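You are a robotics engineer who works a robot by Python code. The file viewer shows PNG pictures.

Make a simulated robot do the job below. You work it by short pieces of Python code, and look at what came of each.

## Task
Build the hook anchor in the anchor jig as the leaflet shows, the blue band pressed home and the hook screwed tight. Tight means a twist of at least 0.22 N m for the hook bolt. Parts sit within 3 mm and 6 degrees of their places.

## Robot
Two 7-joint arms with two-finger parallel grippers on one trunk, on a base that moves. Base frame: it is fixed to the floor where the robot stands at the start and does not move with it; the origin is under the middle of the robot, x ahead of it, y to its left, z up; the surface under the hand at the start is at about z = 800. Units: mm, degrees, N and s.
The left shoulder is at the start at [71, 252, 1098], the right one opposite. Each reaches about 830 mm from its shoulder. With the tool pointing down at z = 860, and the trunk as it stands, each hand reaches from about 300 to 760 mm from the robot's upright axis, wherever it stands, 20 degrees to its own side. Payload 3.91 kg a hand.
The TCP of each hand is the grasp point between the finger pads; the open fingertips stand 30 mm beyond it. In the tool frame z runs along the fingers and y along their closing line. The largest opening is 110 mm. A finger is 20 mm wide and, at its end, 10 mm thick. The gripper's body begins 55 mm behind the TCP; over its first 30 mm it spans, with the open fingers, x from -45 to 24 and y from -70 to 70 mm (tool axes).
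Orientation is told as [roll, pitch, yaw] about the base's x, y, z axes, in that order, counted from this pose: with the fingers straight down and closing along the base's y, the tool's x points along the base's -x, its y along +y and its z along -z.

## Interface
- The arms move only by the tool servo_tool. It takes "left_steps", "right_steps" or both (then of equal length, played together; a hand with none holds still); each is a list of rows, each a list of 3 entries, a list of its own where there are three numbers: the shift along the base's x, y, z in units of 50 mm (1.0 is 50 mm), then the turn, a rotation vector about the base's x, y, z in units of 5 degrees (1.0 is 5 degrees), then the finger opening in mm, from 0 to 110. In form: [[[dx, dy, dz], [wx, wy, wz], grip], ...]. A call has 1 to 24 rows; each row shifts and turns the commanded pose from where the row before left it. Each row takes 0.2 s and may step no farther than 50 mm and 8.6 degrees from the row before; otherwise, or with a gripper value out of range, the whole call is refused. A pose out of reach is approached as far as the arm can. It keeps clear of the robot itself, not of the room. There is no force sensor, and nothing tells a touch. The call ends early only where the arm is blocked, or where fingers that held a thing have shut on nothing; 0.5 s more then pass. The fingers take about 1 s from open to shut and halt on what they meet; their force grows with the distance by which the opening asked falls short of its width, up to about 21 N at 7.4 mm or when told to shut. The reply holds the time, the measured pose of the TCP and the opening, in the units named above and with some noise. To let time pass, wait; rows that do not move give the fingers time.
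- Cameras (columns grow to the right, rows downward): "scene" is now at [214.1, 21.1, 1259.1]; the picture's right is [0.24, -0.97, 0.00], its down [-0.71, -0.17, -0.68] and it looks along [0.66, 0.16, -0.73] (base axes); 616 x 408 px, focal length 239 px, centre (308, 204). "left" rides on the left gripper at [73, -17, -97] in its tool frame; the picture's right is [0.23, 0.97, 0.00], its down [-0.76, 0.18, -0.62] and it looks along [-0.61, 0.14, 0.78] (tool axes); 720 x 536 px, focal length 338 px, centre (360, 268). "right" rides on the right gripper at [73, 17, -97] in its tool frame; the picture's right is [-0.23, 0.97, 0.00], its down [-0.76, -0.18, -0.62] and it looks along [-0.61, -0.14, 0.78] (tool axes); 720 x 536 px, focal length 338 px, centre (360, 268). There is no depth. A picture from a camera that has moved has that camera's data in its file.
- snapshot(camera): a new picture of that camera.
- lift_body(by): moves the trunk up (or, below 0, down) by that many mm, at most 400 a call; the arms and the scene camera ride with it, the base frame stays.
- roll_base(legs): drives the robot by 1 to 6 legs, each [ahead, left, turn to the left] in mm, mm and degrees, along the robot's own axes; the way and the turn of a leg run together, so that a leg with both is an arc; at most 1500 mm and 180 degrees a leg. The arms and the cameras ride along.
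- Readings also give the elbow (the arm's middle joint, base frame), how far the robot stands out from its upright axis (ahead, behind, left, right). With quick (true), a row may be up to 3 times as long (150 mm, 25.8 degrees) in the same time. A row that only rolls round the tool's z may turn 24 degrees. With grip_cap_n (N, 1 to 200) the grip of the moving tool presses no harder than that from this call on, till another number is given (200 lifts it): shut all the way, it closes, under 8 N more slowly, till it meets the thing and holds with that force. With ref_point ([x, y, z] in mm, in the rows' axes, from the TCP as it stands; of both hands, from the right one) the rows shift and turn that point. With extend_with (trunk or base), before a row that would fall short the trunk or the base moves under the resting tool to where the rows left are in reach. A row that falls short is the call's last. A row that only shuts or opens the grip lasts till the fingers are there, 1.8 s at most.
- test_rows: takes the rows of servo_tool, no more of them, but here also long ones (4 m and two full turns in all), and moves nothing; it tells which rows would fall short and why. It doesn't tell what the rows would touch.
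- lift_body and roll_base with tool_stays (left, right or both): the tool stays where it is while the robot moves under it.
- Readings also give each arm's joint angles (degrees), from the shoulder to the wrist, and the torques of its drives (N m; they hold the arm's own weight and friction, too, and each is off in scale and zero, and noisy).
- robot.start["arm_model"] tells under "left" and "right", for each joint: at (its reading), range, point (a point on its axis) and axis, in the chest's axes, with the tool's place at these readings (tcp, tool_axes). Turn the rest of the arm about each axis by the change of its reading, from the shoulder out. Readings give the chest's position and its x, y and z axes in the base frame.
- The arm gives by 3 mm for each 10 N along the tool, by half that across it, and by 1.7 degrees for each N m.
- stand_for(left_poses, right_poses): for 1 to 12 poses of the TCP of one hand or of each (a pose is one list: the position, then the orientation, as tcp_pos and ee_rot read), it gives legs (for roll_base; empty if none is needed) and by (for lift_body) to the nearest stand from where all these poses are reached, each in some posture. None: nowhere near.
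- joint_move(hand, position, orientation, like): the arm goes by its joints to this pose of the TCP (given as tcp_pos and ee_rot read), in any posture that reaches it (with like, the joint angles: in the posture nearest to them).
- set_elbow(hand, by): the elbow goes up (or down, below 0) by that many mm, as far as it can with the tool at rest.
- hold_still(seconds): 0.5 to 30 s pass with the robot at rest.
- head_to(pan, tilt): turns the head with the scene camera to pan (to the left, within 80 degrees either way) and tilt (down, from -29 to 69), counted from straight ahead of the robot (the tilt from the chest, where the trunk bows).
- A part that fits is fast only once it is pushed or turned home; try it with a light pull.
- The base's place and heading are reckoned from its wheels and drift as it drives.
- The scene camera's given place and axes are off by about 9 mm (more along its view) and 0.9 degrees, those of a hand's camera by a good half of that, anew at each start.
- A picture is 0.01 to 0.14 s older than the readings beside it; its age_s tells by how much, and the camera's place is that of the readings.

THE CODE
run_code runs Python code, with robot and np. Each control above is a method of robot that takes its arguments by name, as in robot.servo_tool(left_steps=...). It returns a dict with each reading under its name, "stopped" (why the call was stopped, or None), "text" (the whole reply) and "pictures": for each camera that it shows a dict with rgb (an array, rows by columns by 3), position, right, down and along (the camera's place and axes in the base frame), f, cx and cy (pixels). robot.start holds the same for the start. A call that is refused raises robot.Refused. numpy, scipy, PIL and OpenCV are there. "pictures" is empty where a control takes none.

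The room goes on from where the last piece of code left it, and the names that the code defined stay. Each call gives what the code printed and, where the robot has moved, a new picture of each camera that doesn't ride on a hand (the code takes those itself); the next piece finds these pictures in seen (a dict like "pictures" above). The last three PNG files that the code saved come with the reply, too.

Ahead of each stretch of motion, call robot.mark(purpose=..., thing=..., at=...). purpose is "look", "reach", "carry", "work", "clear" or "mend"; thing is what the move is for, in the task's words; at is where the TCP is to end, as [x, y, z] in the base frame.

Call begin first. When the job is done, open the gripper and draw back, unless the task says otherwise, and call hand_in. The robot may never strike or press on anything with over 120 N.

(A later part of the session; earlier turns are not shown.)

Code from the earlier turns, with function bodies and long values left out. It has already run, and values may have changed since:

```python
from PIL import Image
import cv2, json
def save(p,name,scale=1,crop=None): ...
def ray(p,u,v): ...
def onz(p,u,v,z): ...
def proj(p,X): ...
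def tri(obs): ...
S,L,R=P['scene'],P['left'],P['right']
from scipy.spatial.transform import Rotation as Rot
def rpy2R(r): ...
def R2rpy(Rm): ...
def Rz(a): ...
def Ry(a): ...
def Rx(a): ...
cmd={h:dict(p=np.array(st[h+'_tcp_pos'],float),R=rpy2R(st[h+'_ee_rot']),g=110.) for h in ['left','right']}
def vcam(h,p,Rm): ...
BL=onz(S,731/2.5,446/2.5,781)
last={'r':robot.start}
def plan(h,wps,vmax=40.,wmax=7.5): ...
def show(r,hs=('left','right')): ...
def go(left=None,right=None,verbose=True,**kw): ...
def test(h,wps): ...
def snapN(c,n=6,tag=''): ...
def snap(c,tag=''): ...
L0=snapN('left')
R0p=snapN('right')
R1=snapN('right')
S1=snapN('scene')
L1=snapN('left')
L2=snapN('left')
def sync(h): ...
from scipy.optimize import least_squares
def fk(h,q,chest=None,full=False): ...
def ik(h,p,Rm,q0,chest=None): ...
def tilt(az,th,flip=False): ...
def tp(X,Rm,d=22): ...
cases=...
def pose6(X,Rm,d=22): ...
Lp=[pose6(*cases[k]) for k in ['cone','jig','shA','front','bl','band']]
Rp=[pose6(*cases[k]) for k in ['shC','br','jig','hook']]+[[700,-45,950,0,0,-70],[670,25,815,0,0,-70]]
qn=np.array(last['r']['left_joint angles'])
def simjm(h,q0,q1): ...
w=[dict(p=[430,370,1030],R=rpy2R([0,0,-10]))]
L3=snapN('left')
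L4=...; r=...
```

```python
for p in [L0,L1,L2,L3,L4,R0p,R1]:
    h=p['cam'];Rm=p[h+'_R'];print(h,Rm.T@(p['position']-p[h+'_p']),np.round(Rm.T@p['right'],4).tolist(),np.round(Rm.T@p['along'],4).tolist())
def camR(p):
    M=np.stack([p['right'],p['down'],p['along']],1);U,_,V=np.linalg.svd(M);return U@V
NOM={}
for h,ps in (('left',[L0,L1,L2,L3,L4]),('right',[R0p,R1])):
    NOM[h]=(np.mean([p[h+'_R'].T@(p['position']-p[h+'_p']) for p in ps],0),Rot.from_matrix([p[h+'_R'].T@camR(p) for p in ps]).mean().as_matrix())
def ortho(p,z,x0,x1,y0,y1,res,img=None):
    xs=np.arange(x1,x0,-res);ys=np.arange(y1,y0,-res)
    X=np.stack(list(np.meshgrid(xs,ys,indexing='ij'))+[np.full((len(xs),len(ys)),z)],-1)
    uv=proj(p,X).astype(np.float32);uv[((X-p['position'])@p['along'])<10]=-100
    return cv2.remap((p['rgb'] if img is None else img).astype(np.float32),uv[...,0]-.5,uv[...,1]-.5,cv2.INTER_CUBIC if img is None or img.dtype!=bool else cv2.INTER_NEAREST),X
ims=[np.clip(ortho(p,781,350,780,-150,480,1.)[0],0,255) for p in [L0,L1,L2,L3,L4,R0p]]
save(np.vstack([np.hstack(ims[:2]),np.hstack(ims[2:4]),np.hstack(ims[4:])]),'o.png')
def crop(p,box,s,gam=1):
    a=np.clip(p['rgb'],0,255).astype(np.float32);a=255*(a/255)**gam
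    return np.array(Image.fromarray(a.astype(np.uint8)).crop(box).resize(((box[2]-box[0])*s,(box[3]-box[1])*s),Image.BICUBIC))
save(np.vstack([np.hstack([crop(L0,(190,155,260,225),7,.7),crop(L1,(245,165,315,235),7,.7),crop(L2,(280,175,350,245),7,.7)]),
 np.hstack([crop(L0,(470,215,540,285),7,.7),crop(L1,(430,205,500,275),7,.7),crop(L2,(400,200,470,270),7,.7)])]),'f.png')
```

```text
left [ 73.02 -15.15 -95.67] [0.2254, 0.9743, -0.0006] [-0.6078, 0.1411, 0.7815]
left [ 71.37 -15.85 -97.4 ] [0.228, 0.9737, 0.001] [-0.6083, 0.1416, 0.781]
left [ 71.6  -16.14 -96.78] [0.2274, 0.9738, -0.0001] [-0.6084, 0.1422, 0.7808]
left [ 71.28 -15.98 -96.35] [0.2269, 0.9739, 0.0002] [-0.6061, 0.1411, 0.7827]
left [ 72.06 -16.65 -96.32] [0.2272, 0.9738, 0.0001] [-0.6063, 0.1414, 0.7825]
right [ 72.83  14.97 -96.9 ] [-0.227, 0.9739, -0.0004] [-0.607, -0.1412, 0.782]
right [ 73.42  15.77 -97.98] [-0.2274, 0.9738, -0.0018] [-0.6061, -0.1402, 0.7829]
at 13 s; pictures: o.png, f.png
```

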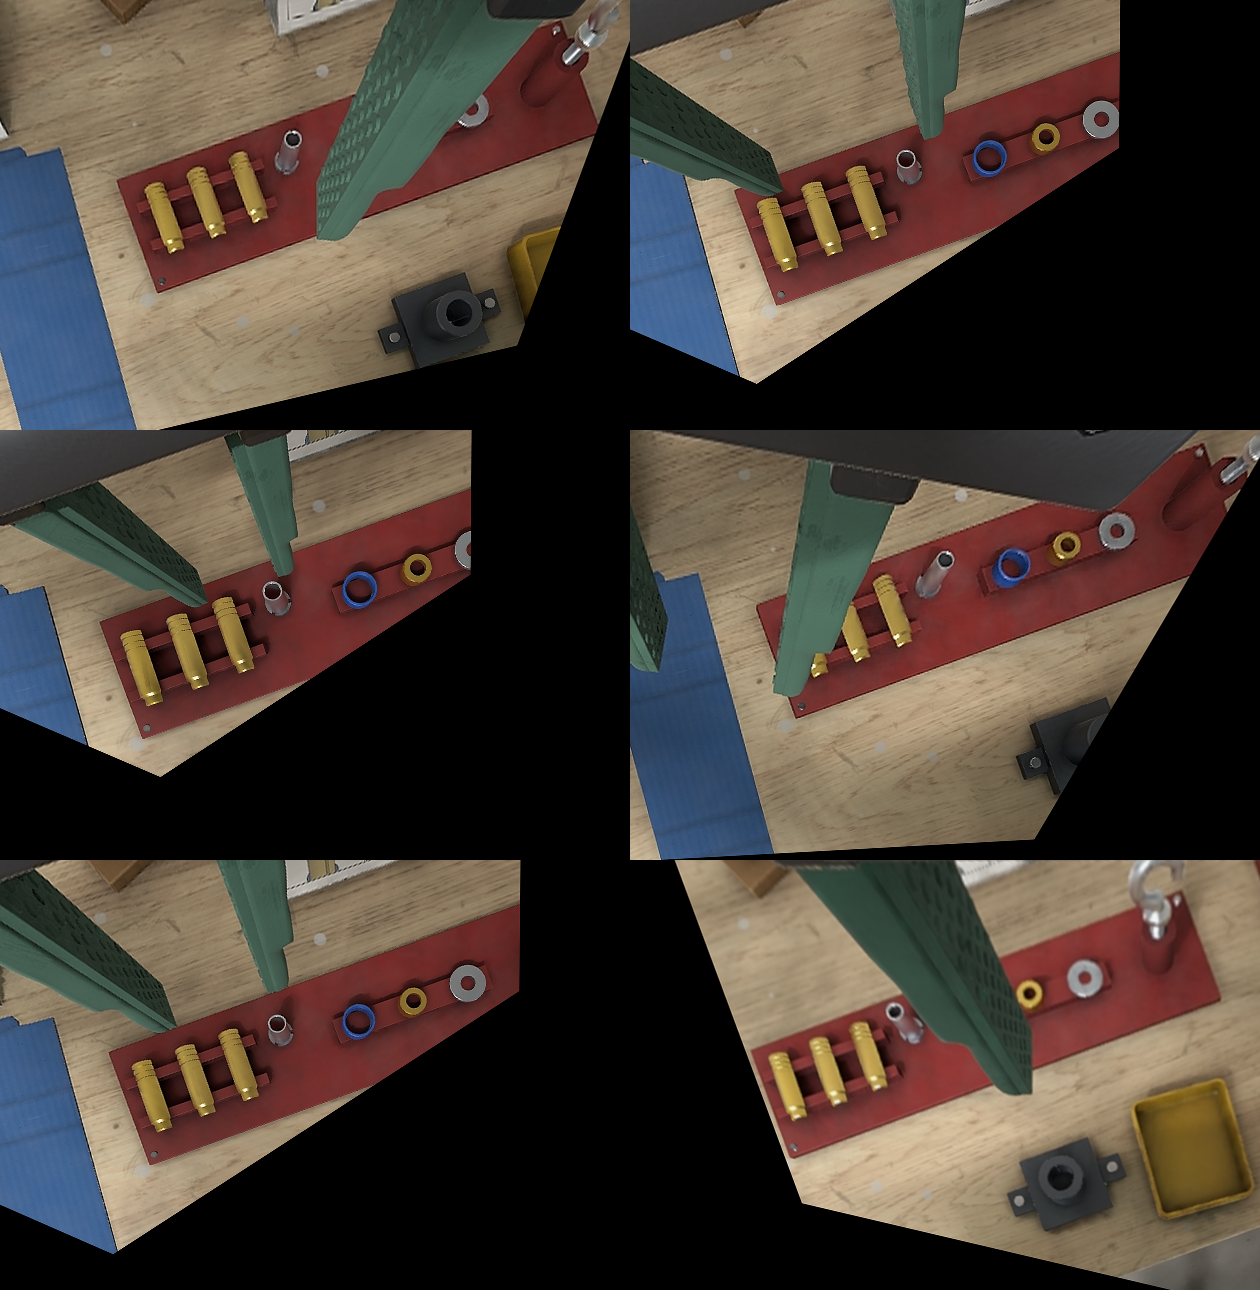

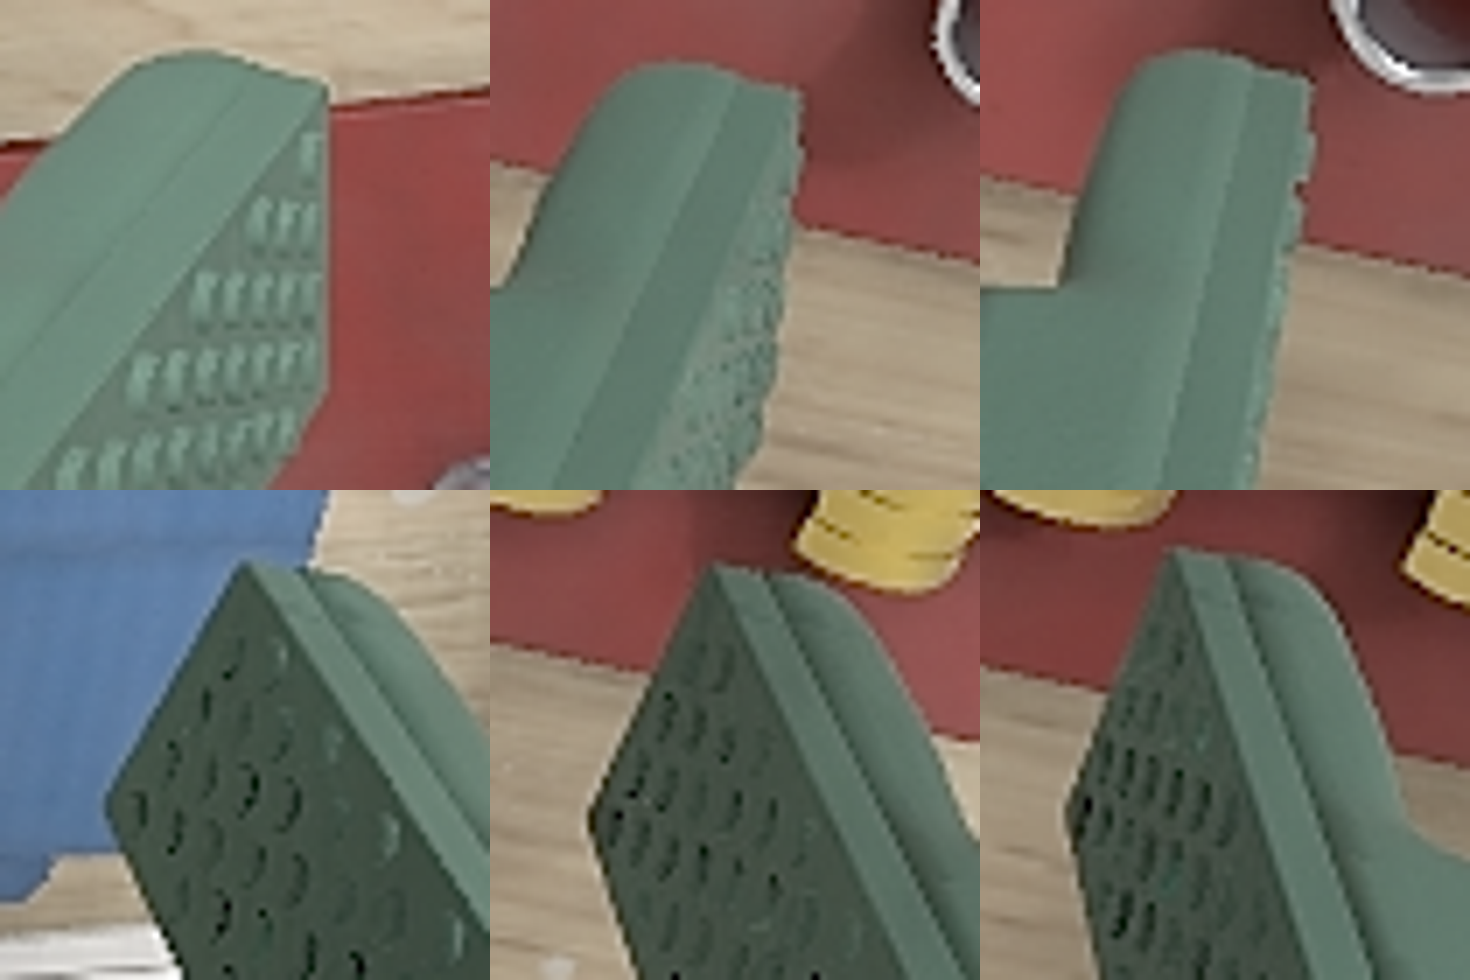

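```python
def mkR(r,a):
    r=np.array(r);a=np.array(a);U,_,V=np.linalg.svd(np.stack([r,np.cross(a,r),a],1));return U@V
NOM={'left':(np.array([71.9,-16.,-96.5]),mkR([.2272,.9738,0],[-.607,.1416,.782])),'right':(np.array([73.1,15.4,-97.4]),mkR([-.2272,.9738,0],[-.607,-.1416,.782]))}
FING={'left':[(110.2,-1,1,190+328/7,155+86/7),(110.2,-1,-1,190+328/7,155+390/7),(70.2,-1,1,245+310/7,165+91/7),(39.8,-1,1,280+329/7,175+78/7),
 (110.2,1,1,470+245/7,215+70/7),(110.2,1,-1,470+103/7,215+318/7),(70.2,1,1,430+224/7,205+74/7),(70.2,1,-1,430+96/7,205+332/7),(39.8,1,1,400+194/7,200+58/7),(39.8,1,-1,400+83/7,200+325/7)],'right':[]}
CAL={'left':np.zeros(6),'right':np.zeros(6),'z':781.,'f':{'left':338.1,'right':338.1},'fe':np.array([0.4,10,30.])}
def rv(v): return Rot.from_rotvec(v,degrees=True).as_matrix()
def he(h,c=None):
    c=CAL[h] if c is None else c
    return NOM[h][0]+c[:3],NOM[h][1]@rv(c[3:])
def prep(p):
    if 'T0' in p: return
    h=p['cam'];Rt=camR(p)@NOM[h][1].T;p['T0']=(p['position']-Rt@NOM[h][0],Rt);p['dl']=np.zeros(6)
    a=cv2.GaussianBlur(p['rgb'].astype(np.float32),(0,0),1.);r_,g_,b_=a[...,0]+1,a[...,1],a[...,2]
    m=(g_/r_>.72)&(g_/r_<.975)&(b_/r_>.5)&(b_/r_<.92)&(r_>55)&(g_>b_)
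    vv,uu=np.mgrid[:536,:720]
    if h=='right': uu=720-uu
    m&=vv<275+uu*.145
    p['wood']=cv2.erode(cv2.morphologyEx(m.astype(np.uint8),cv2.MORPH_CLOSE,np.ones((3,3))),np.ones((7,7))).astype(np.float32)
    p['mat']=cv2.erode(((g_/r_<.5)&(b_/r_<.55)&(r_>50)).astype(np.uint8),np.ones((7,7))).astype(np.float32)
    upd(p)
def campose(p,c=None,dl=None):
    dl=p['dl'] if dl is None else dl
    Rt=rv(dl[3:])@p['T0'][1];pt=p['T0'][0]+dl[:3];t,Rc=he(p['cam'],c)
    return pt+Rt@t,Rt@Rc,pt,Rt
def upd(p):
    o,Rc,pt,Rt=campose(p);p['position']=o;p['right'],p['down'],p['along']=Rc.T;p['tp']=pt;p['tR']=Rt;p['f']=CAL['f'][p['cam']]
BOX=(300,800,-250,520);RES=0.6
def orth(p):
    z=CAL['z'];g=np.log(p['rgb'].astype(np.float32).mean(2)+10)
    o,X=ortho(p,z,*BOX,RES,g);m=(ortho(p,z,*BOX,RES,p['wood'])[0]>.9).astype(np.float32)
    d=X-p['position'];dist=np.linalg.norm(d,axis=-1);m*=(dist<520)&(-d[...,2]/dist>.3)
    m*=((X[...,:2]-BL[:2])@np.array([.947,.322])<-15)
    hp=cv2.GaussianBlur(o,(0,0),1.0)-cv2.GaussianBlur(o*m,(0,0),6)/(cv2.GaussianBlur(m,(0,0),6)+1e-4)
    return (hp*m).astype(np.float32),m
def match(pa,pb,oa,ob,sr=8,hw=18,step=22,thr=.7):
    A,ma=oa;B,mb=ob;out=[]
    ok=cv2.blur(ma*mb,(2*hw+1,2*hw+1))>.93
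    for i in range(hw+sr,A.shape[0]-hw-sr-1,step):
        for j in range(hw+sr,A.shape[1]-hw-sr-1,step):
            if not ok[i,j]: continue
            c=cv2.matchTemplate(B[i-hw-sr:i+hw+sr+1,j-hw-sr:j+hw+sr+1],A[i-hw:i+hw+1,j-hw:j+hw+1],cv2.TM_CCOEFF_NORMED)
            a,b=np.unravel_index(c.argmax(),c.shape)
            if c[a,b]<thr or a in(0,2*sr) or b in(0,2*sr): continue
            g=np.array([c[a+1,b]-c[a-1,b],c[a,b+1]-c[a,b-1]])/2
            hxy=(c[a+1,b+1]+c[a-1,b-1]-c[a+1,b-1]-c[a-1,b+1])/4
            H=np.array([[c[a+1,b]+c[a-1,b]-2*c[a,b],hxy],[hxy,c[a,b+1]+c[a,b-1]-2*c[a,b]]])
            if np.linalg.eigvalsh(H).max()>-.02: continue
            s=-np.linalg.solve(H,g)
            Xa=[BOX[1]-i*RES,BOX[3]-j*RES,CAL['z']];Xb=[BOX[1]-(i+a-sr+s[0])*RES,BOX[3]-(j+b-sr+s[1])*RES,CAL['z']]
            out.append(np.r_[proj(pa,Xa),proj(pb,Xb)])
    out=np.array(out)
    if len(out)>=8:
        _,inl=cv2.findHomography(out[:,:2],out[:,2:],cv2.RANSAC,1.5)
        if inl is not None: out=out[inl.ravel()>0]
    return out
IM=[L0,L1,L2,L3,L4,R0p];M={}
for p in IM: prep(p)
def matchall(sr=8,only=None,**k):
    O=[orth(p) for p in IM]
    for i in range(len(IM)):
        for j in range(i+1,len(IM)):
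            if only is not None and i not in only and j not in only: continue
            m=match(IM[i],IM[j],O[i],O[j],sr,**k)
            if len(m)>=6: M[i,j]=m[np.random.permutation(len(m))[:80]]
            else: M.pop((i,j),None)
def bp(o,Rc,f,uv,z):
    d=np.c_[(uv-[360,268])/f,np.ones(len(uv))]@Rc.T
    return o+d*((z-o[2])/d[:,2])[:,None]
PTS={}
def BA(sp=.4,sr=.08,sf=.01,verbose=True):
    n=len(IM)
    x0=np.r_[CAL['left'],CAL['right'],CAL['z'],CAL['f']['left'],CAL['f']['right'],CAL['fe'],np.concatenate([p['dl'] for p in IM])]
    def f(x,parts=False):
        c={'left':x[:6],'right':x[6:12]};z=x[12];F={'left':x[13],'right':x[14]};fe=x[15:18];dl=x[18:].reshape(n,6)
        cp=[campose(p,c[p['cam']],dl[i])[:2]+(F[p['cam']],) for i,p in enumerate(IM)]
        a=[(bp(*cp[i],m[:,:2],z)-bp(*cp[j],m[:,2:],z))[:,:2].ravel()/.4 for (i,j),m in M.items()]
        b=[]
        for h in FING:
            t,Rc=he(h,c[h])
            for g,sy,sx,u,v in FING[h]:
                q=Rc.T@(np.array([sx*fe[1],sy*(g/2+fe[0]),fe[2]])-t);b+=[(360+F[h]*q[0]/q[2]-u)/.4,(268+F[h]*q[1]/q[2]-v)/.4]
        pr=np.r_[x[:12]/np.tile([4,4,4,.5,.5,.5],2),(x[13:15]-338.1)/sf,(fe-[.4,10,30])/[.5,.5,1],(dl/[sp,sp,sp,sr,sr,sr]).ravel()]
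        if parts: return a,b
        a=np.concatenate(a);a=np.sign(a)*np.sqrt(2*(np.sqrt(1+a*a)-1))
        return np.r_[a,b,pr]
    s=least_squares(f,x0,method='lm',max_nfev=15*len(x0));x=s.x
    CAL.update(left=x[:6],right=x[6:12],z=x[12],f={'left':x[13],'right':x[14]},fe=x[15:18])
    for i,p in enumerate(IM): p['dl']=x[18+6*i:24+6*i];upd(p)
    a,b=f(x,True)
    print(CAL,'rms mm',np.sqrt(np.mean(np.concatenate(a)**2))*.4,'cost',s.cost)
    if verbose:
        print('fing',np.array(b)*.4)
        for p in IM: print(p['cam'],p['dl'],'vs reading',p['tp']-p[p['cam']+'_p'])
matchall(30);print({k:len(v) for k,v in M.items()});BA()
matchall(6);print({k:len(v) for k,v in M.items()});BA();BA(sf=5)
```

```text
{(0, 1): 29, (0, 2): 10, (0, 3): 80, (0, 4): 34, (0, 5): 80, (1, 2): 53, (1, 3): 12, (1, 4): 80, (2, 4): 59, (3, 4): 13, (3, 5): 77}
{'left': array([-2.89, -4.98,  0.77,  0.42, -0.19, -0.14]), 'right': array([-5.16,  4.4 , -5.12,  0.26,  0.05,  0.26]), 'z': np.float64(800.1433817712721), 'f': {'left': np.float64(338.10009696233686), 'right': np.float64(338.1000567050947)}, 'fe': array([ 1.17,  9.81, 30.25])} rms mm 0.10920140912992174 cost 65.42822535021487
fing [ 0.08 -0.47 -0.29  0.38 -0.16  0.14  0.37  0.3  -0.01 -0.02 -0.22  0.11
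 -0.41 -0.01  0.34  0.04 -0.24 -0.13  0.49 -0.28]
left [ 1.12 -0.77 -0.34 -0.04 -0.1  -0.05] vs reading [ 0.09  0.02 -1.1 ]
left [ 0.01 -0.47 -0.86  0.05  0.11  0.04] vs reading [ 0.61 -0.1   0.16]
left [-0.4  -0.44 -0.11 -0.06 -0.    0.02] vs reading [ 0.08 -0.35  0.3 ]
left [-0.58  0.66  0.4   0.02  0.03 -0.03] vs reading [-0.08  0.52  0.16]
left [-0.21  0.98  0.86  0.02 -0.01  0.01] vs reading [-0.2   0.26  0.62]
right [ 0.05  0.04  0.05  0.    0.01 -0.01] vs reading [ 0.33 -0.33 -0.45]
{(0, 1): 61, (0, 2): 40, (0, 3): 80, (0, 4): 56, (0, 5): 80, (1, 2): 56, (1, 3): 29, (1, 4): 79, (2, 4): 66, (3, 4): 33, (3, 5): 80, (2, 3): 19}
{'left': array([-2.94, -4.93,  0.73,  0.45, -0.21, -0.15]), 'right': array([-4.58,  4.11, -5.15,  0.2 ,  0.08,  0.28]), 'z': np.float64(800.1076804647777), 'f': {'left': np.float64(338.1001223892138), 'right': np.float64(338.1000085051052)}, 'fe': array([ 1.17,  9.81, 30.25])} rms mm 0.08342693621178626 cost 56.25952991103299
fing [ 0.09 -0.47 -0.28  0.37 -0.16  0.14  0.36  0.29 -0.01 -0.02 -0.2   0.12
 -0.42 -0.01  0.35  0.05 -0.25 -0.13  0.49 -0.28]
left [ 1.23 -0.79 -0.26 -0.02 -0.09 -0.04] vs reading [ 0.2   0.   -1.03]
left [ 0.03 -0.48 -0.86  0.04  0.13  0.04] vs reading [ 0.63 -0.11  0.16]
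left [-0.4  -0.44 -0.14 -0.07  0.01  0.02] vs reading [ 0.07 -0.36  0.27]
left [-0.62  0.69  0.36  0.02  0.   -0.03] vs reading [-0.12  0.56  0.12]
left [-0.29  0.98  0.85  0.02 -0.03  0.01] vs reading [-0.28  0.26  0.61]
right [ 0.05  0.04  0.05  0.    0.01 -0.01] vs reading [ 0.32 -0.34 -0.45]
{'left': array([-2.57, -5.  ,  0.4 ,  0.41, -0.21, -0.14]), 'right': array([-3.55,  4.61, -4.62,  0.07,  0.12,  0.34]), 'z': np.float64(800.278622269588), 'f': {'left': np.float64(339.32777344281686), 'right': np.float64(338.86864843090984)}, 'fe': array([ 1.16,  9.82, 30.24])} rms mm 0.08371507041222032 cost 55.47811497446907
fing [ 0.09 -0.43 -0.3   0.41 -0.16  0.16  0.37  0.3   0.02 -0.06 -0.16  0.1
 -0.42 -0.04  0.35  0.03 -0.27 -0.16  0.48 -0.29]
left [ 1.15 -0.85 -0.18 -0.03 -0.09 -0.05] vs reading [ 0.12 -0.06 -0.95]
left [ 0.08 -0.44 -0.89  0.04  0.13  0.05] vs reading [ 0.67 -0.07  0.13]
left [-0.34 -0.33 -0.2  -0.06  0.01  0.02] vs reading [ 0.13 -0.24  0.21]
left [-0.63  0.58  0.42  0.01 -0.   -0.05] vs reading [-0.12  0.45  0.18]
left [-0.3   0.99  0.81  0.02 -0.02  0.01] vs reading [-0.29  0.28  0.57]
right [ 0.04  0.05  0.05  0.01  0.   -0.01] vs reading [ 0.31 -0.33 -0.46]
at 13 s; pictures: none, as the robot has not moved
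```

```python
_prep=prep
def blend(p):
    h=p['cam'];U,_,V=np.linalg.svd(p['T0'][1]+p[h+'_R']);p['T0']=(.3*p['T0'][0]+.7*p[h+'_p'],U@V)
def prep(p):
    if 'T0' in p: return
    _prep(p);blend(p);upd(p)
for p in IM: blend(p)
BA()
def T(*obs):
    X,e=tri(obs);return X,np.abs(e).max()
print('cone',T((L1,641/2,340/2),(L2,690/2,349/2),(L3,396/2,546/2),(L4,670/2,308/2)))
print('band',T((L1,430/2,220/2),(L2,437/2,201/2),(L3,286/2,534/2),(L4,486/2,199/2)))
print('ferr',T((L1,254/2,177/2),(L2,220/2,149/2),(L3,213/2,554/2),(L4,331/2,163/2)))
print('wash',T((L1,63/2,127/2),(L3,150/2,567/2),(L4,166/2,119/2),(R0p,370+302/4,20+883/4)))
print('jig',T((L0,30+424/8,482/8),(R0p,390+641/10,25+693/10)))
print('screws',T((L0,30+974/8,392/8),(R0p,390+1016/10,25+367/10)),T((L0,30+166/8,511/8),(R0p,390+200/10,25+905/10)))
print('mat corner',T((L1,1166/2,199/2),(L2,1325/2,178/2),(L3,609/2,326/2),(L4,1140/2,180/2)))
print('rail1',T((L1,743/2,208/2),(L2,815/2,190/2),(L3,408/2,457/2),(L4,762/2,190/2)))
save(np.hstack([crop(L2,(315,125,380,200),9,.8),crop(L3,(175,225,240,300),9,.8)]),'c.png')
save(crop(L2,(375,75,625,245),6,.8),'d.png')
```

```text
{'left': array([-2.93, -5.  ,  0.65,  0.45, -0.18, -0.15]), 'right': array([-4.72,  3.36, -4.7 ,  0.2 ,  0.14,  0.27]), 'z': np.float64(800.1817384636511), 'f': {'left': np.float64(338.1001132016356), 'right': np.float64(338.1000141585648)}, 'fe': array([ 1.19,  9.81, 30.24])} rms mm 0.08301640861793196 cost 43.10482553385641
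fing [ 0.12 -0.49 -0.27  0.35 -0.15  0.12  0.36  0.28 -0.04  0.   -0.24  0.13
 -0.41  0.01  0.34  0.06 -0.22 -0.11  0.51 -0.27]
left [ 0.61 -0.39 -0.63 -0.01 -0.05 -0.08] vs reading [ 0.3  -0.15 -0.86]
left [ 0.32 -0.25 -0.28  0.05  0.07  0.07] vs reading [ 0.5  -0.14  0.03]
left [-0.2  -0.36  0.03 -0.03 -0.03  0.03] vs reading [-0.06 -0.33  0.16]
left [-0.39  0.51  0.29 -0.01  0.06 -0.03] vs reading [-0.24  0.47  0.22]
left [-0.38  0.45  0.53  0.01 -0.01  0.01] vs reading [-0.38  0.24  0.46]
right [ 0.05  0.03  0.05  0.01  0.01 -0.01] vs reading [ 0.13 -0.08 -0.1 ]
cone (array([600.98, 191.35, 835.6 ]), np.float64(0.6))
band (array([607.84, 122.3 , 821.84]), np.float64(0.3))
ferr (array([623.52,  76.89, 824.43]), np.float64(1.0))
wash (array([643.13,  26.2 , 816.64]), np.float64(0.4))
jig (array([455.06,  46.48, 831.71]), np.float64(0.2))
screws (array([439.2 ,  90.6 , 807.63]), np.float64(0.1)) (array([471.2 ,   2.16, 807.94]), np.float64(0.0))
mat corner (array([481.7 , 311.28, 804.48]), np.float64(0.5))
rail1 (array([556.09, 199.93, 813.54]), np.float64(0.8))
at 13 s; pictures: c.png, d.png
```

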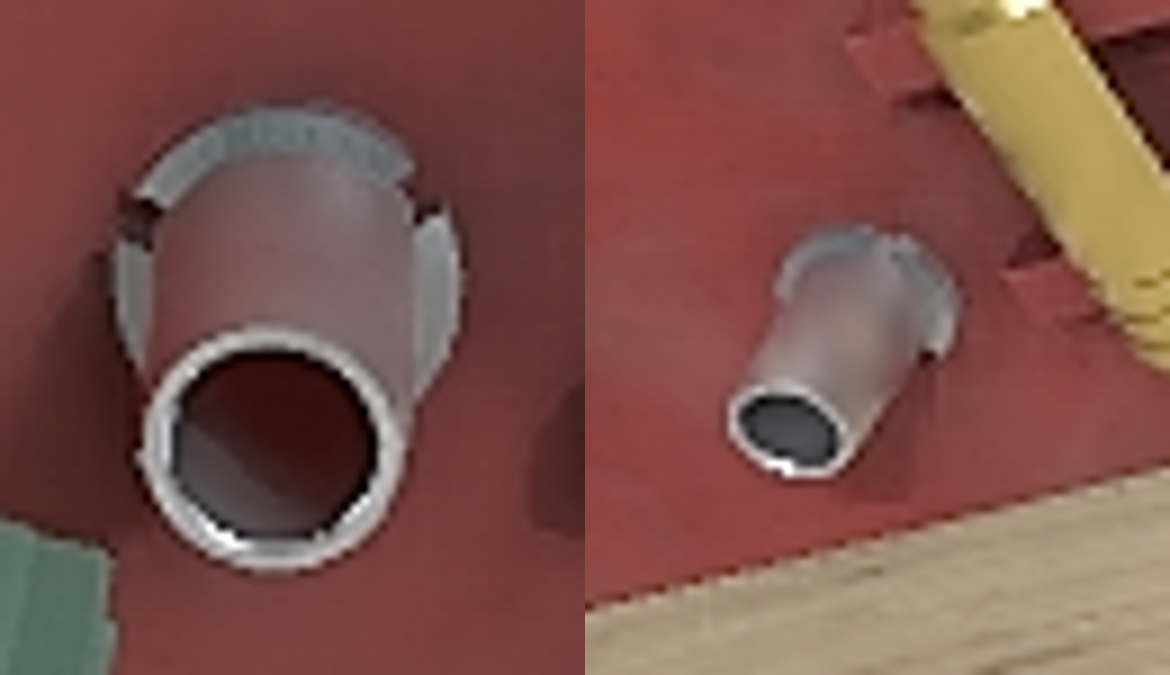

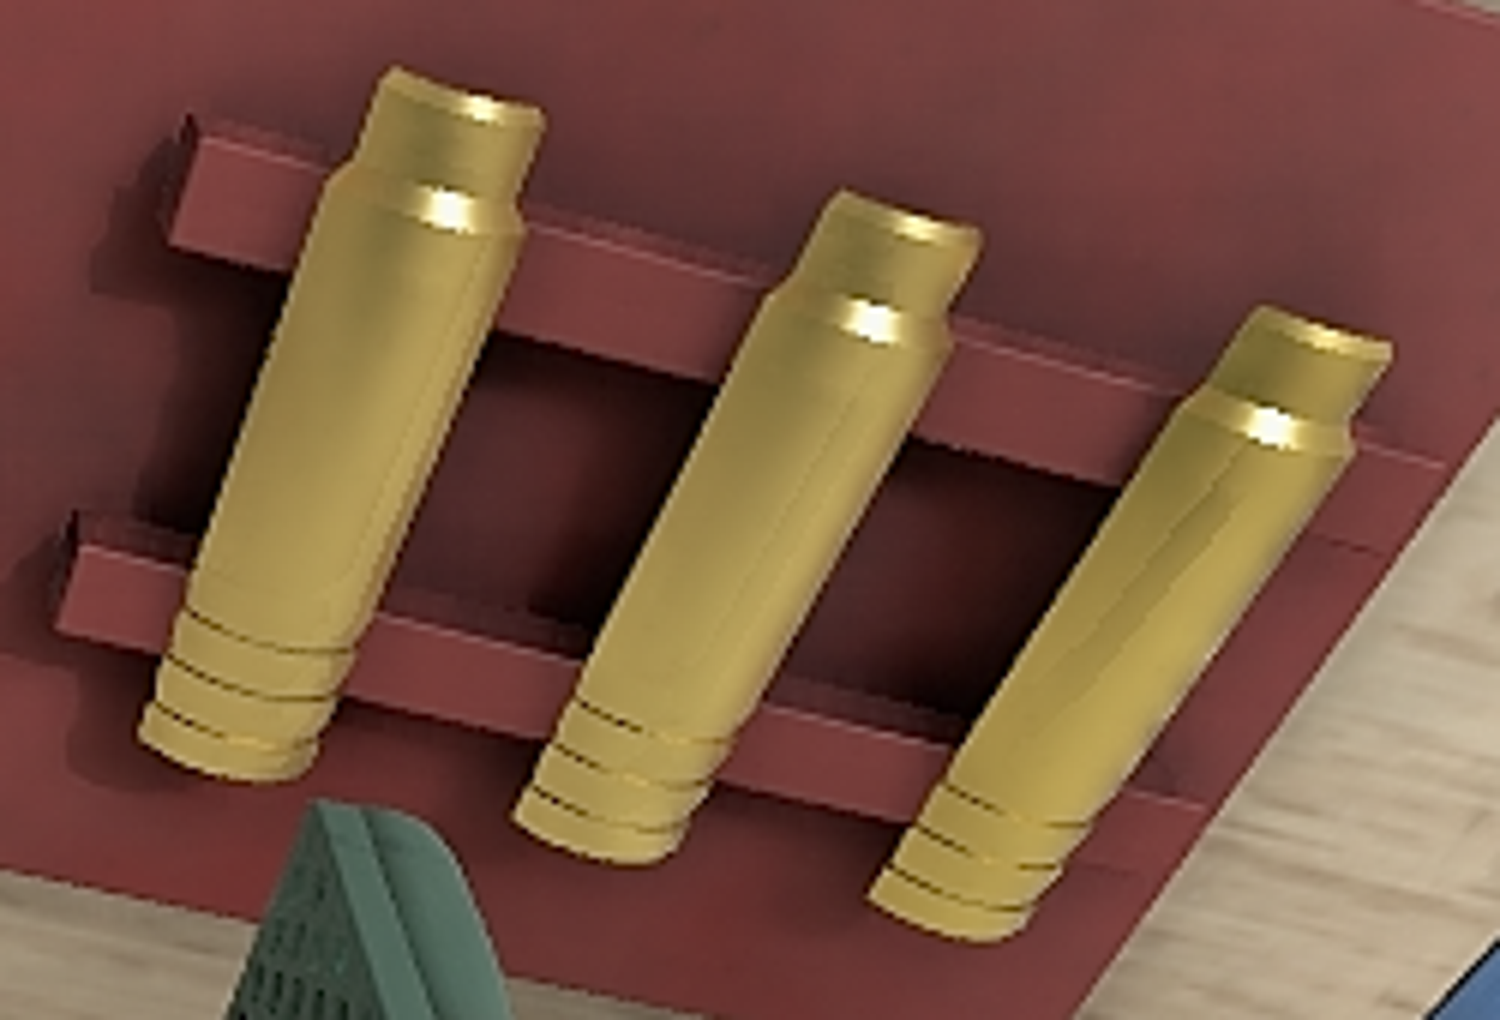

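```python
from scipy.ndimage import map_coordinates, gaussian_filter1d
def edge_meas(p,X,dX,sr=2.5,chan=None):
    uv=proj(p,X);t=proj(p,X+dX*.01)-uv;t/=np.linalg.norm(t,axis=1)[:,None]+1e-12;nrm=np.c_[t[:,1],-t[:,0]]
    s=np.arange(-sr-1,sr+1.01,.125);pts=uv[:,None]+nrm[:,None]*s[None,:,None]
    a=p['rgb'].astype(np.float32) if chan is None else chan(p['rgb'].astype(np.float32))[...,None]
    pr=np.stack([map_coordinates(a[...,c],[pts[...,1]-.5,pts[...,0]-.5],order=1,mode='nearest') for c in range(a.shape[2])],-1)
    g=np.linalg.norm(gaussian_filter1d(pr,4,axis=1,order=1),axis=-1)*8
    g[:,np.abs(s)>sr]=0;k=g.argmax(1);st=g.max(1)
    ok=(np.abs(s[k])<sr-.1)&(uv[:,0]>2)&(uv[:,0]<718)&(uv[:,1]>2)
    return uv+nrm*s[k][:,None],nrm,st*ok
def fitcurve(fun,x0,pics,sr=(2.5,1.5,1.2),thr=4,chan=None,prior=None):
    x=np.array(x0,float)
    for s_ in sr:
        ms=[edge_meas(p,*fun(x,p),s_,chan) for p in pics]
        def f(x):
            r=[(((proj(p,fun(x,p)[0])-m[0])*m[1]).sum(1))[m[2]>thr] for p,m in zip(pics,ms)]
            return np.r_[np.concatenate(r),(x-x0)/(np.array(prior) if prior is not None else 100.)]
        s=least_squares(f,x,loss='soft_l1',f_scale=.2);x=s.x
    return x,round(float(np.median(np.abs(s.fun))),2),len(s.fun)
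def circ(x,p=None,a0=0,a1=360,n=72):
    t=np.radians(np.linspace(a0,a1,n));return x[:3]+x[3]*np.c_[np.cos(t),np.sin(t),0*t],np.c_[-np.sin(t),np.cos(t),0*t]
LP=[L1,L2,L3,L4]
print('cone in',fitcurve(circ,[601,191.3,835.6,5.6],LP+[L0],sr=(1.2,1,1)))
print('cone out',fitcurve(circ,[601,191.3,835.6,7.2],LP+[L0],sr=(1.2,1,1)))
print('jig in',fitcurve(circ,[455,46.5,831.7,11.5],[L0,R0p]))
print('jig out',fitcurve(circ,[455,46.5,831.7,20],[L0,R0p],thr=2))
print('wash in',fitcurve(circ,[643.1,26.2,816.6,6.5],[L1,L3,L4,R0p]))
print('wash out',fitcurve(circ,[643.1,26.2,816.6,16],[L1,L3,L4,R0p]))
def topview(p,c,half=15,s=20,gam=.7,rings=(),ang=0):
    g=(np.arange(2*half*s)+.5)/s-half
    U,V=np.meshgrid(-g,-g,indexing='ij');X=np.array(c)+np.stack([U,V,0*U],-1)@Rz(ang).T
    uv=proj(p,X).astype(np.float32);a=cv2.remap(p['rgb'].astype(np.float32),uv[...,0]-.5,uv[...,1]-.5,cv2.INTER_CUBIC)
    a=(255*(np.clip(a,0,255)/255)**gam).astype(np.uint8).copy();m=int(half*s)
    cv2.drawMarker(a,(m,m),(0,255,255),cv2.MARKER_CROSS,12,1)
    for r_ in rings: cv2.circle(a,(m,m),int(r_*s),(0,255,0),1,cv2.LINE_AA)
    for k in range(-int(half),int(half)+1):
        l=10 if k%5==0 else 4;cv2.line(a,(m+k*s,0),(m+k*s,l),(255,255,0),1);cv2.line(a,(0,m+k*s),(l,m+k*s),(255,255,0),1)
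    return a
save(np.vstack([np.hstack([topview(p,[601,191.3,807],15,16,rings=(10.5,),ang=20) for p in (L1,L2,L4)]),
 np.hstack([topview(p,[455.06,46.48,z],15,16,.5,rings=(11.5,),ang=20) for p,z in ((L0,831.7),(R0p,831.7),(R0p,808))])]),'c.png')
```

```text
cone in (array([600.74, 191.48, 835.99,   5.93]), 0.24, 363)
cone out (array([601.44, 191.73, 834.74,   7.31]), 0.14, 300)
jig in (array([455.58,  46.25, 831.11,  11.46]), 0.19, 145)
jig out (array([455.3 ,  46.23, 831.33,  19.99]), 0.22, 141)
wash in (array([643.46,  26.41, 816.8 ,   6.48]), 0.17, 292)
wash out (array([643.5 ,  26.39, 816.44,  16.11]), 0.19, 281)
at 13 s; pictures: c.png
```

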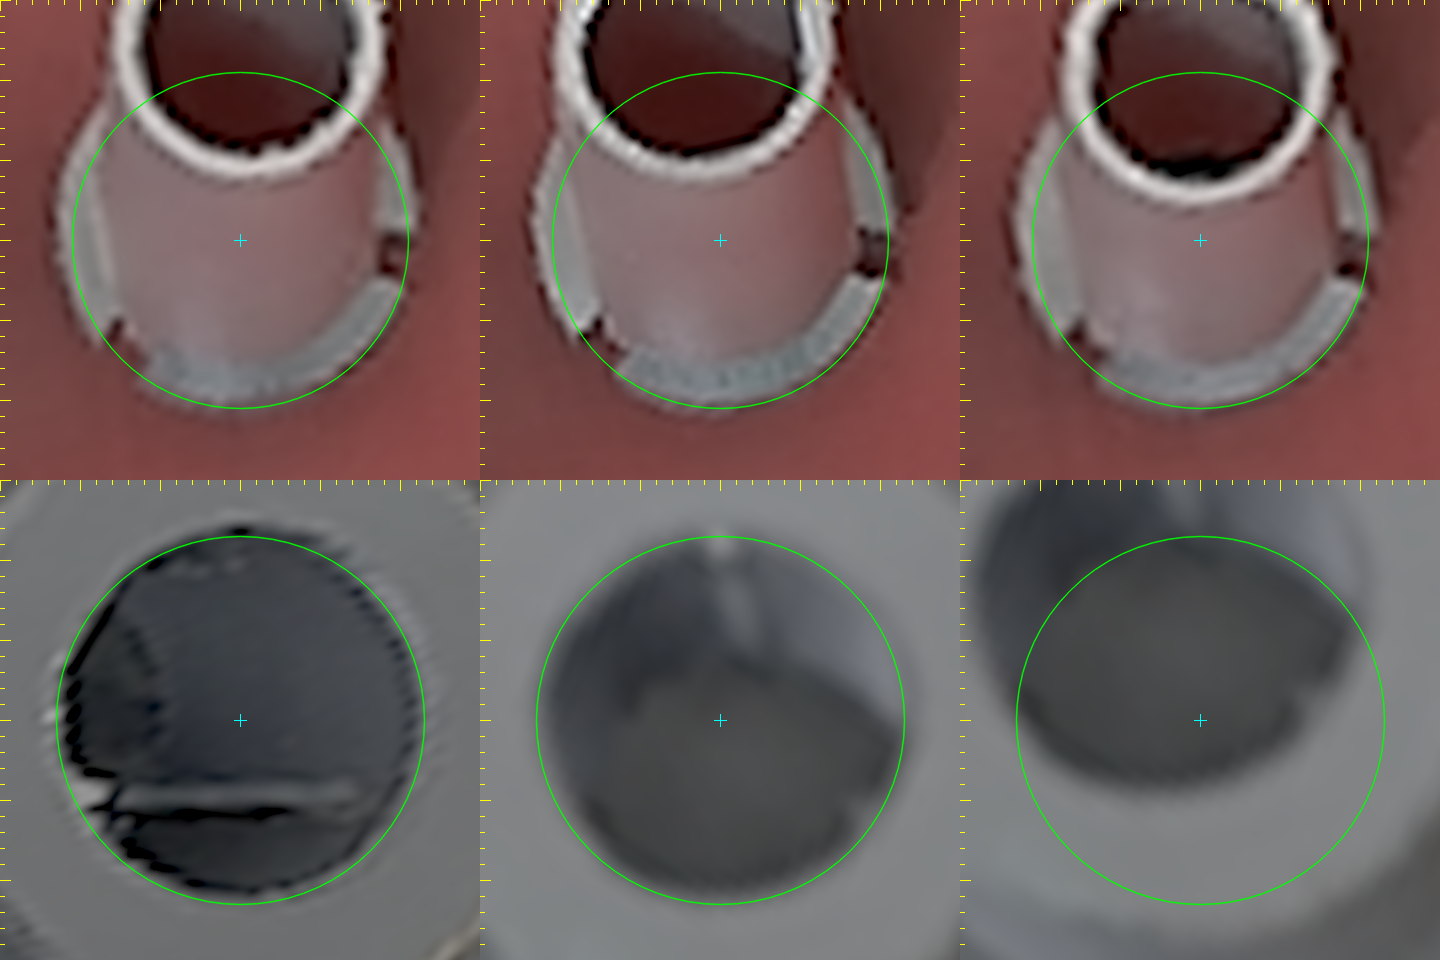

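```python
def look(h,add=True,n=4,sr=8):
    p=snapN(h,n);prep(p)
    if add:
        IM.append(p);k=len(IM)-1;matchall(sr,only=[k]);print('matches',sum(len(v) for (i,j),v in M.items() if j==k));BA(verbose=False)
        print('dl',p['dl'],'tool',p['tp'],R2rpy(p['tR']),'minus cmd',p['tp']-cmd[h]['p'])
    return p
robot.mark(purpose='reach',thing='cone nut',at=[601.3,191.7,858.5])
w=[dict(p=[601.3,191.7,878],R=rpy2R([0,0,38]),g=30)]
test('left',w)
r=go(left=w)
L5=look('left')
save(L5,'l1.png',2,(0,0,720,380))
print('cone in',fitcurve(circ,[601,191.3,835.6,5.8],LP+[L0,L5],sr=(1.2,1,1)))
print('cone out',fitcurve(circ,[601,191.3,835.2,7.2],LP+[L0,L5],sr=(1.2,1,1)))
save(np.hstack([topview(L5,[601.2,191.6,z],15,20,rings=(7.3,11.2),ang=20) for z in (835.3,810)]),'c.png')
```

```text
every row is in reach
left pos [602.3 193.3 877.7] rot [ 0.2 -0.1 38.3] g 29.9 | cmd [601.3 191.7 878. ] [ 0.  0. 38.]
matches 177
{'left': array([-2.97, -5.04,  0.53,  0.49, -0.17, -0.14]), 'right': array([-4.59,  3.36, -4.57,  0.19,  0.16,  0.28]), 'z': np.float64(800.3956502046672), 'f': {'left': np.float64(338.10012050254454), 'right': np.float64(338.1000118879976)}, 'fe': array([ 1.22,  9.82, 30.23])} rms mm 0.09019755808710547 cost 56.82453168340265
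dl [ 0.27 -0.27  0.18 -0.03  0.05 -0.01] tool [602.66 192.82 877.94] [ 0.23 -0.01 38.29] minus cmd [ 1.36  1.12 -0.06]
cone in (array([600.54, 191.52, 836.07,   5.93]), 0.23, 432)
cone out (array([600.93, 191.76, 835.63,   7.26]), 0.16, 345)
at 14 s; pictures: scene, l1.png, c.png
```

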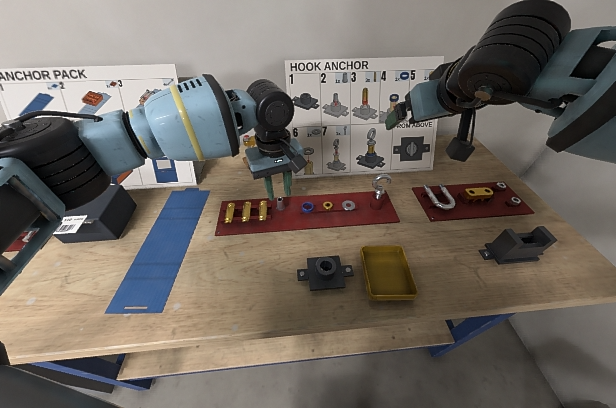

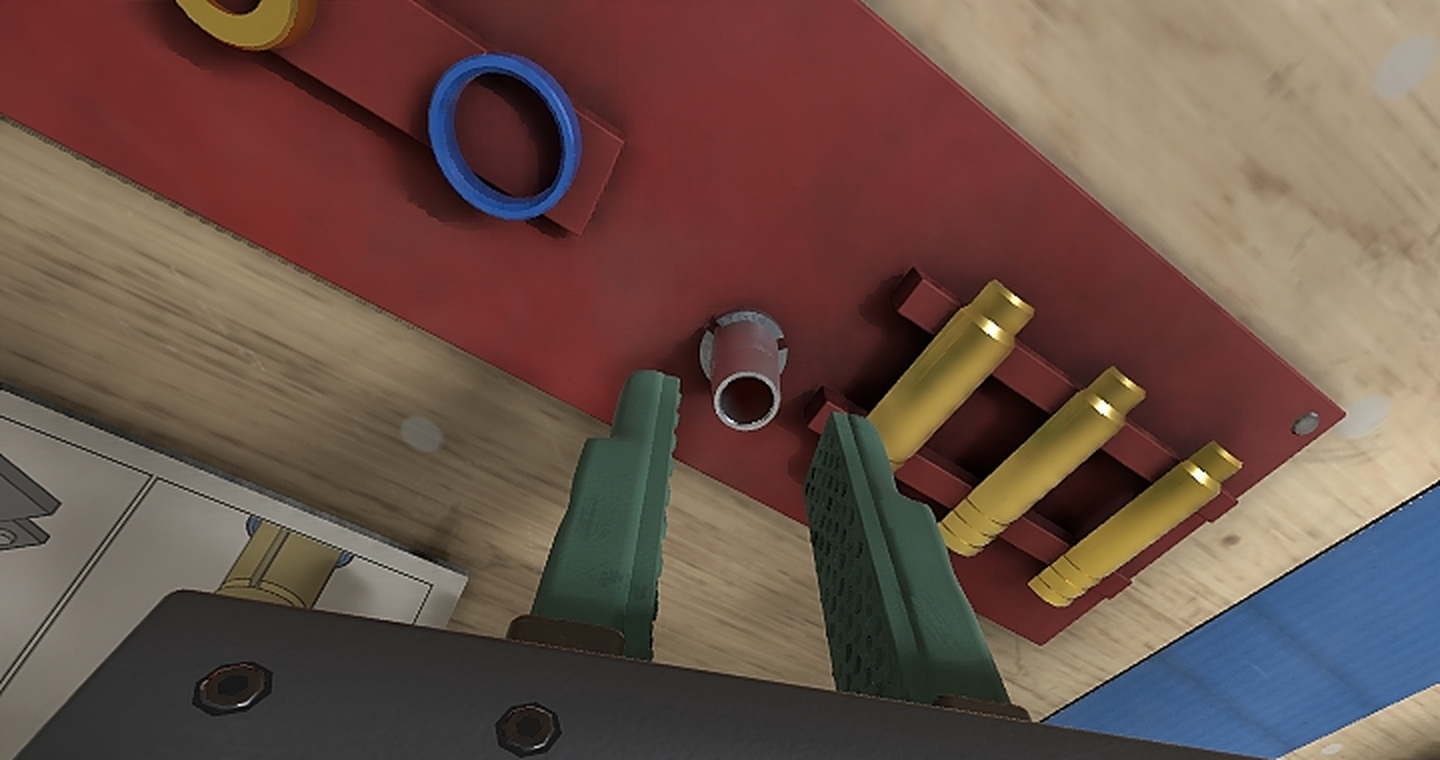

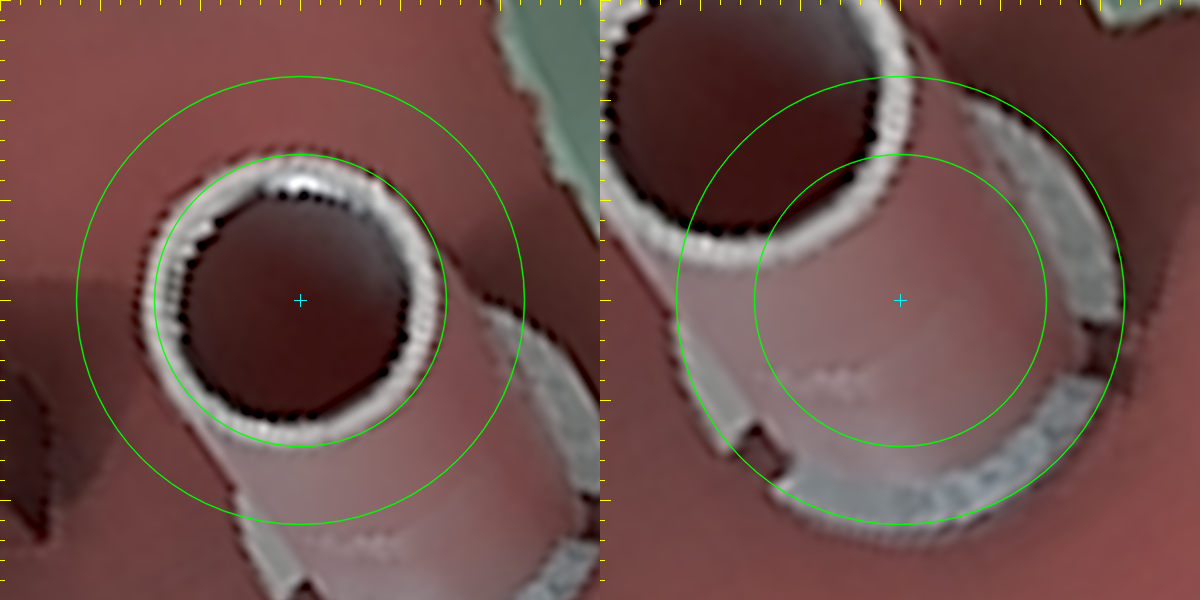

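```python
def corr(h,p,P_,R_,k=1.,**kw):
    """waypoint whose actual pose should be P_,R_, given picture p taken at the present command"""
    dR=Rot.from_matrix(cmd[h]['R']@p['tR'].T).as_rotvec(degrees=True)
    return dict(p=np.array(P_)+k*(cmd[h]['p']-p['tp']),R=rv(k*dR)@R_,**kw)
r=go(left=[corr('left',L5,[600.9,191.8,858.8],rpy2R([0,0,37.6]),n=2)])
L6=look('left')
print('cone in tool',L6['tR'].T@(np.array([600.9,191.8,835.8])-L6['tp']))
save(np.hstack([crop(L6,(310,150,450,270),5,.8),topview(L6,[600.9,191.8,835.8],15,20,rings=(7.3,11.2),ang=20)]),'c.png')
```

```text
left pos [600.1 191.  859.1] rot [ 0.2 -0.1 37.7] g 29.9 | cmd [599.54 190.68 858.86] [-0.23  0.01 37.31]
matches 146
{'left': array([-3.03, -5.01,  0.64,  0.49, -0.17, -0.14]), 'right': array([-4.67,  3.23, -4.61,  0.19,  0.15,  0.28]), 'z': np.float64(800.1513388823809), 'f': {'left': np.float64(338.10012839930147), 'right': np.float64(338.1000111029799)}, 'fe': array([ 1.18,  9.81, 30.23])} rms mm 0.0947205577719115 cost 70.72217152057137
dl [-0.47  0.57 -0.12 -0.01  0.04  0.  ] tool [599.98 191.45 858.87] [ 0.21 -0.05 37.66] minus cmd [0.44 0.77 0.01]
cone in tool [-0.92 -0.37 23.07]
at 15 s; pictures: scene, c.png
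```

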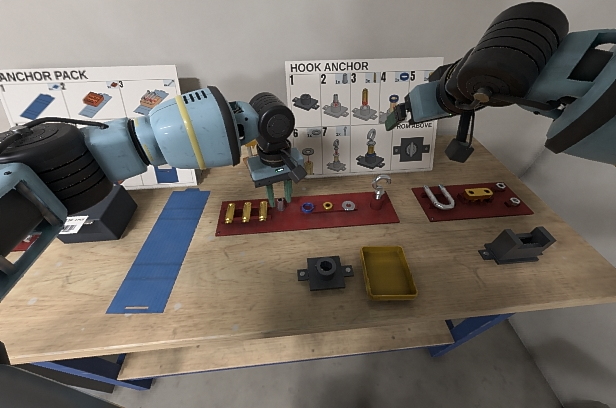

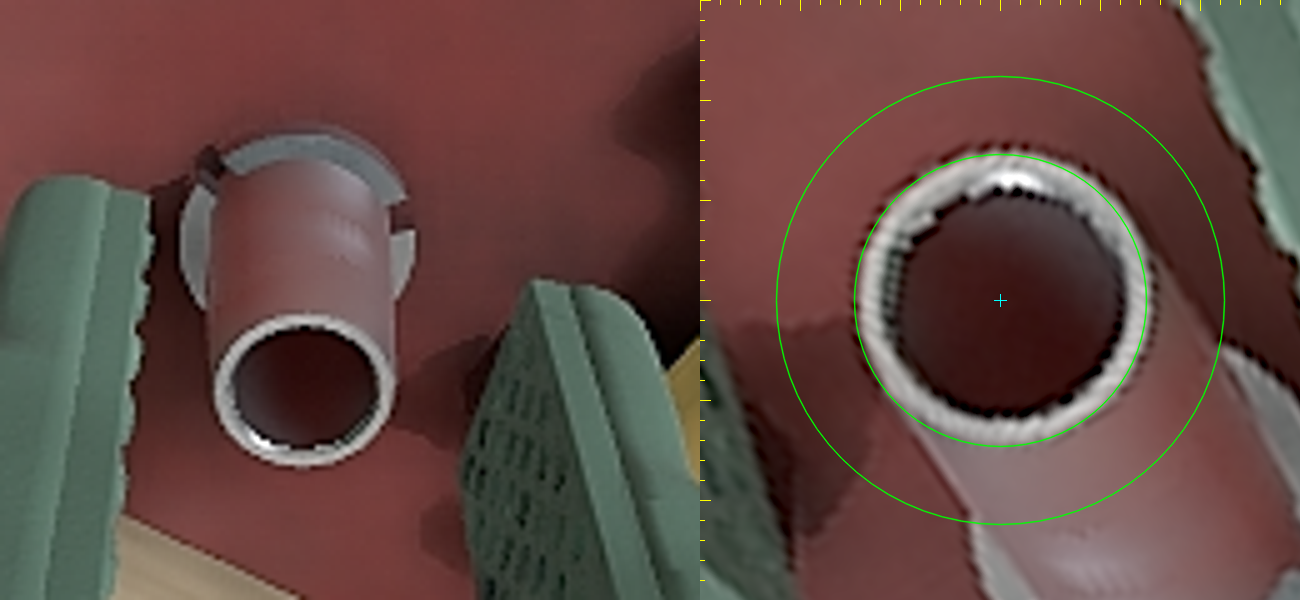

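```python
r=go(left=[dict(g=0)],grip_cap_n=14)
L7=look('left',add=False)
JC=np.array([455.4,46.25,831.2]);U=Rz(20)[:,0];V=Rz(20)[:,1];Z=np.array([0,0,1.])
robot.mark(purpose='carry',thing='cone nut',at=[455,46,862.5])
if 9<r['left_gripper_width']<17:
    w=[dict(p=cmd['left']['p']+[-5,-5,38],n=2),dict(p=JC+45*U+68*Z,R=rpy2R([0,0,20]))]
    test('left',w)
    r=go(left=w)
    L8=look('left')
    save(L8,'l1.png',2,(0,0,720,380))
    save(np.hstack([crop(p,(325,160,425,260),5,.8) for p in (L6,L7,L8)]),'c.png')
    save(np.hstack([topview(L8,[JC[0],JC[1],z],22,16,.5,rings=(11.5,20),ang=20) for z in (831.2,808)]),'d.png')
```

```text
left pos [599.9 190.8 859. ] rot [ 0.1 -0.1 37.7] g 14.7 | cmd [599.54 190.68 858.86] [-0.23  0.01 37.31]
every row is in reach
left pos [497.4  62.4 900. ] rot [ 0.1  0.  20. ] g 14.7 | cmd [497.69  61.64 899.2 ] [ 0.  0. 20.]
matches 296
{'left': array([-3.07, -5.01,  0.75,  0.48, -0.16, -0.15]), 'right': array([-4.87,  3.96, -4.49,  0.17,  0.12,  0.26]), 'z': np.float64(800.3769516976092), 'f': {'left': np.float64(338.10024335138905), 'right': np.float64(338.09999318916243)}, 'fe': array([ 1.15,  9.8 , 30.22])} rms mm 0.09794340305896129 cost 91.40105423999155
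dl [-0.37 -0.55 -0.28  0.   -0.01 -0.05] tool [497.34  61.63 899.6 ] [ 0.17  0.01 19.98] minus cmd [-0.35 -0.01  0.4 ]
at 18 s; pictures: scene, l1.png, c.png, d.png
```

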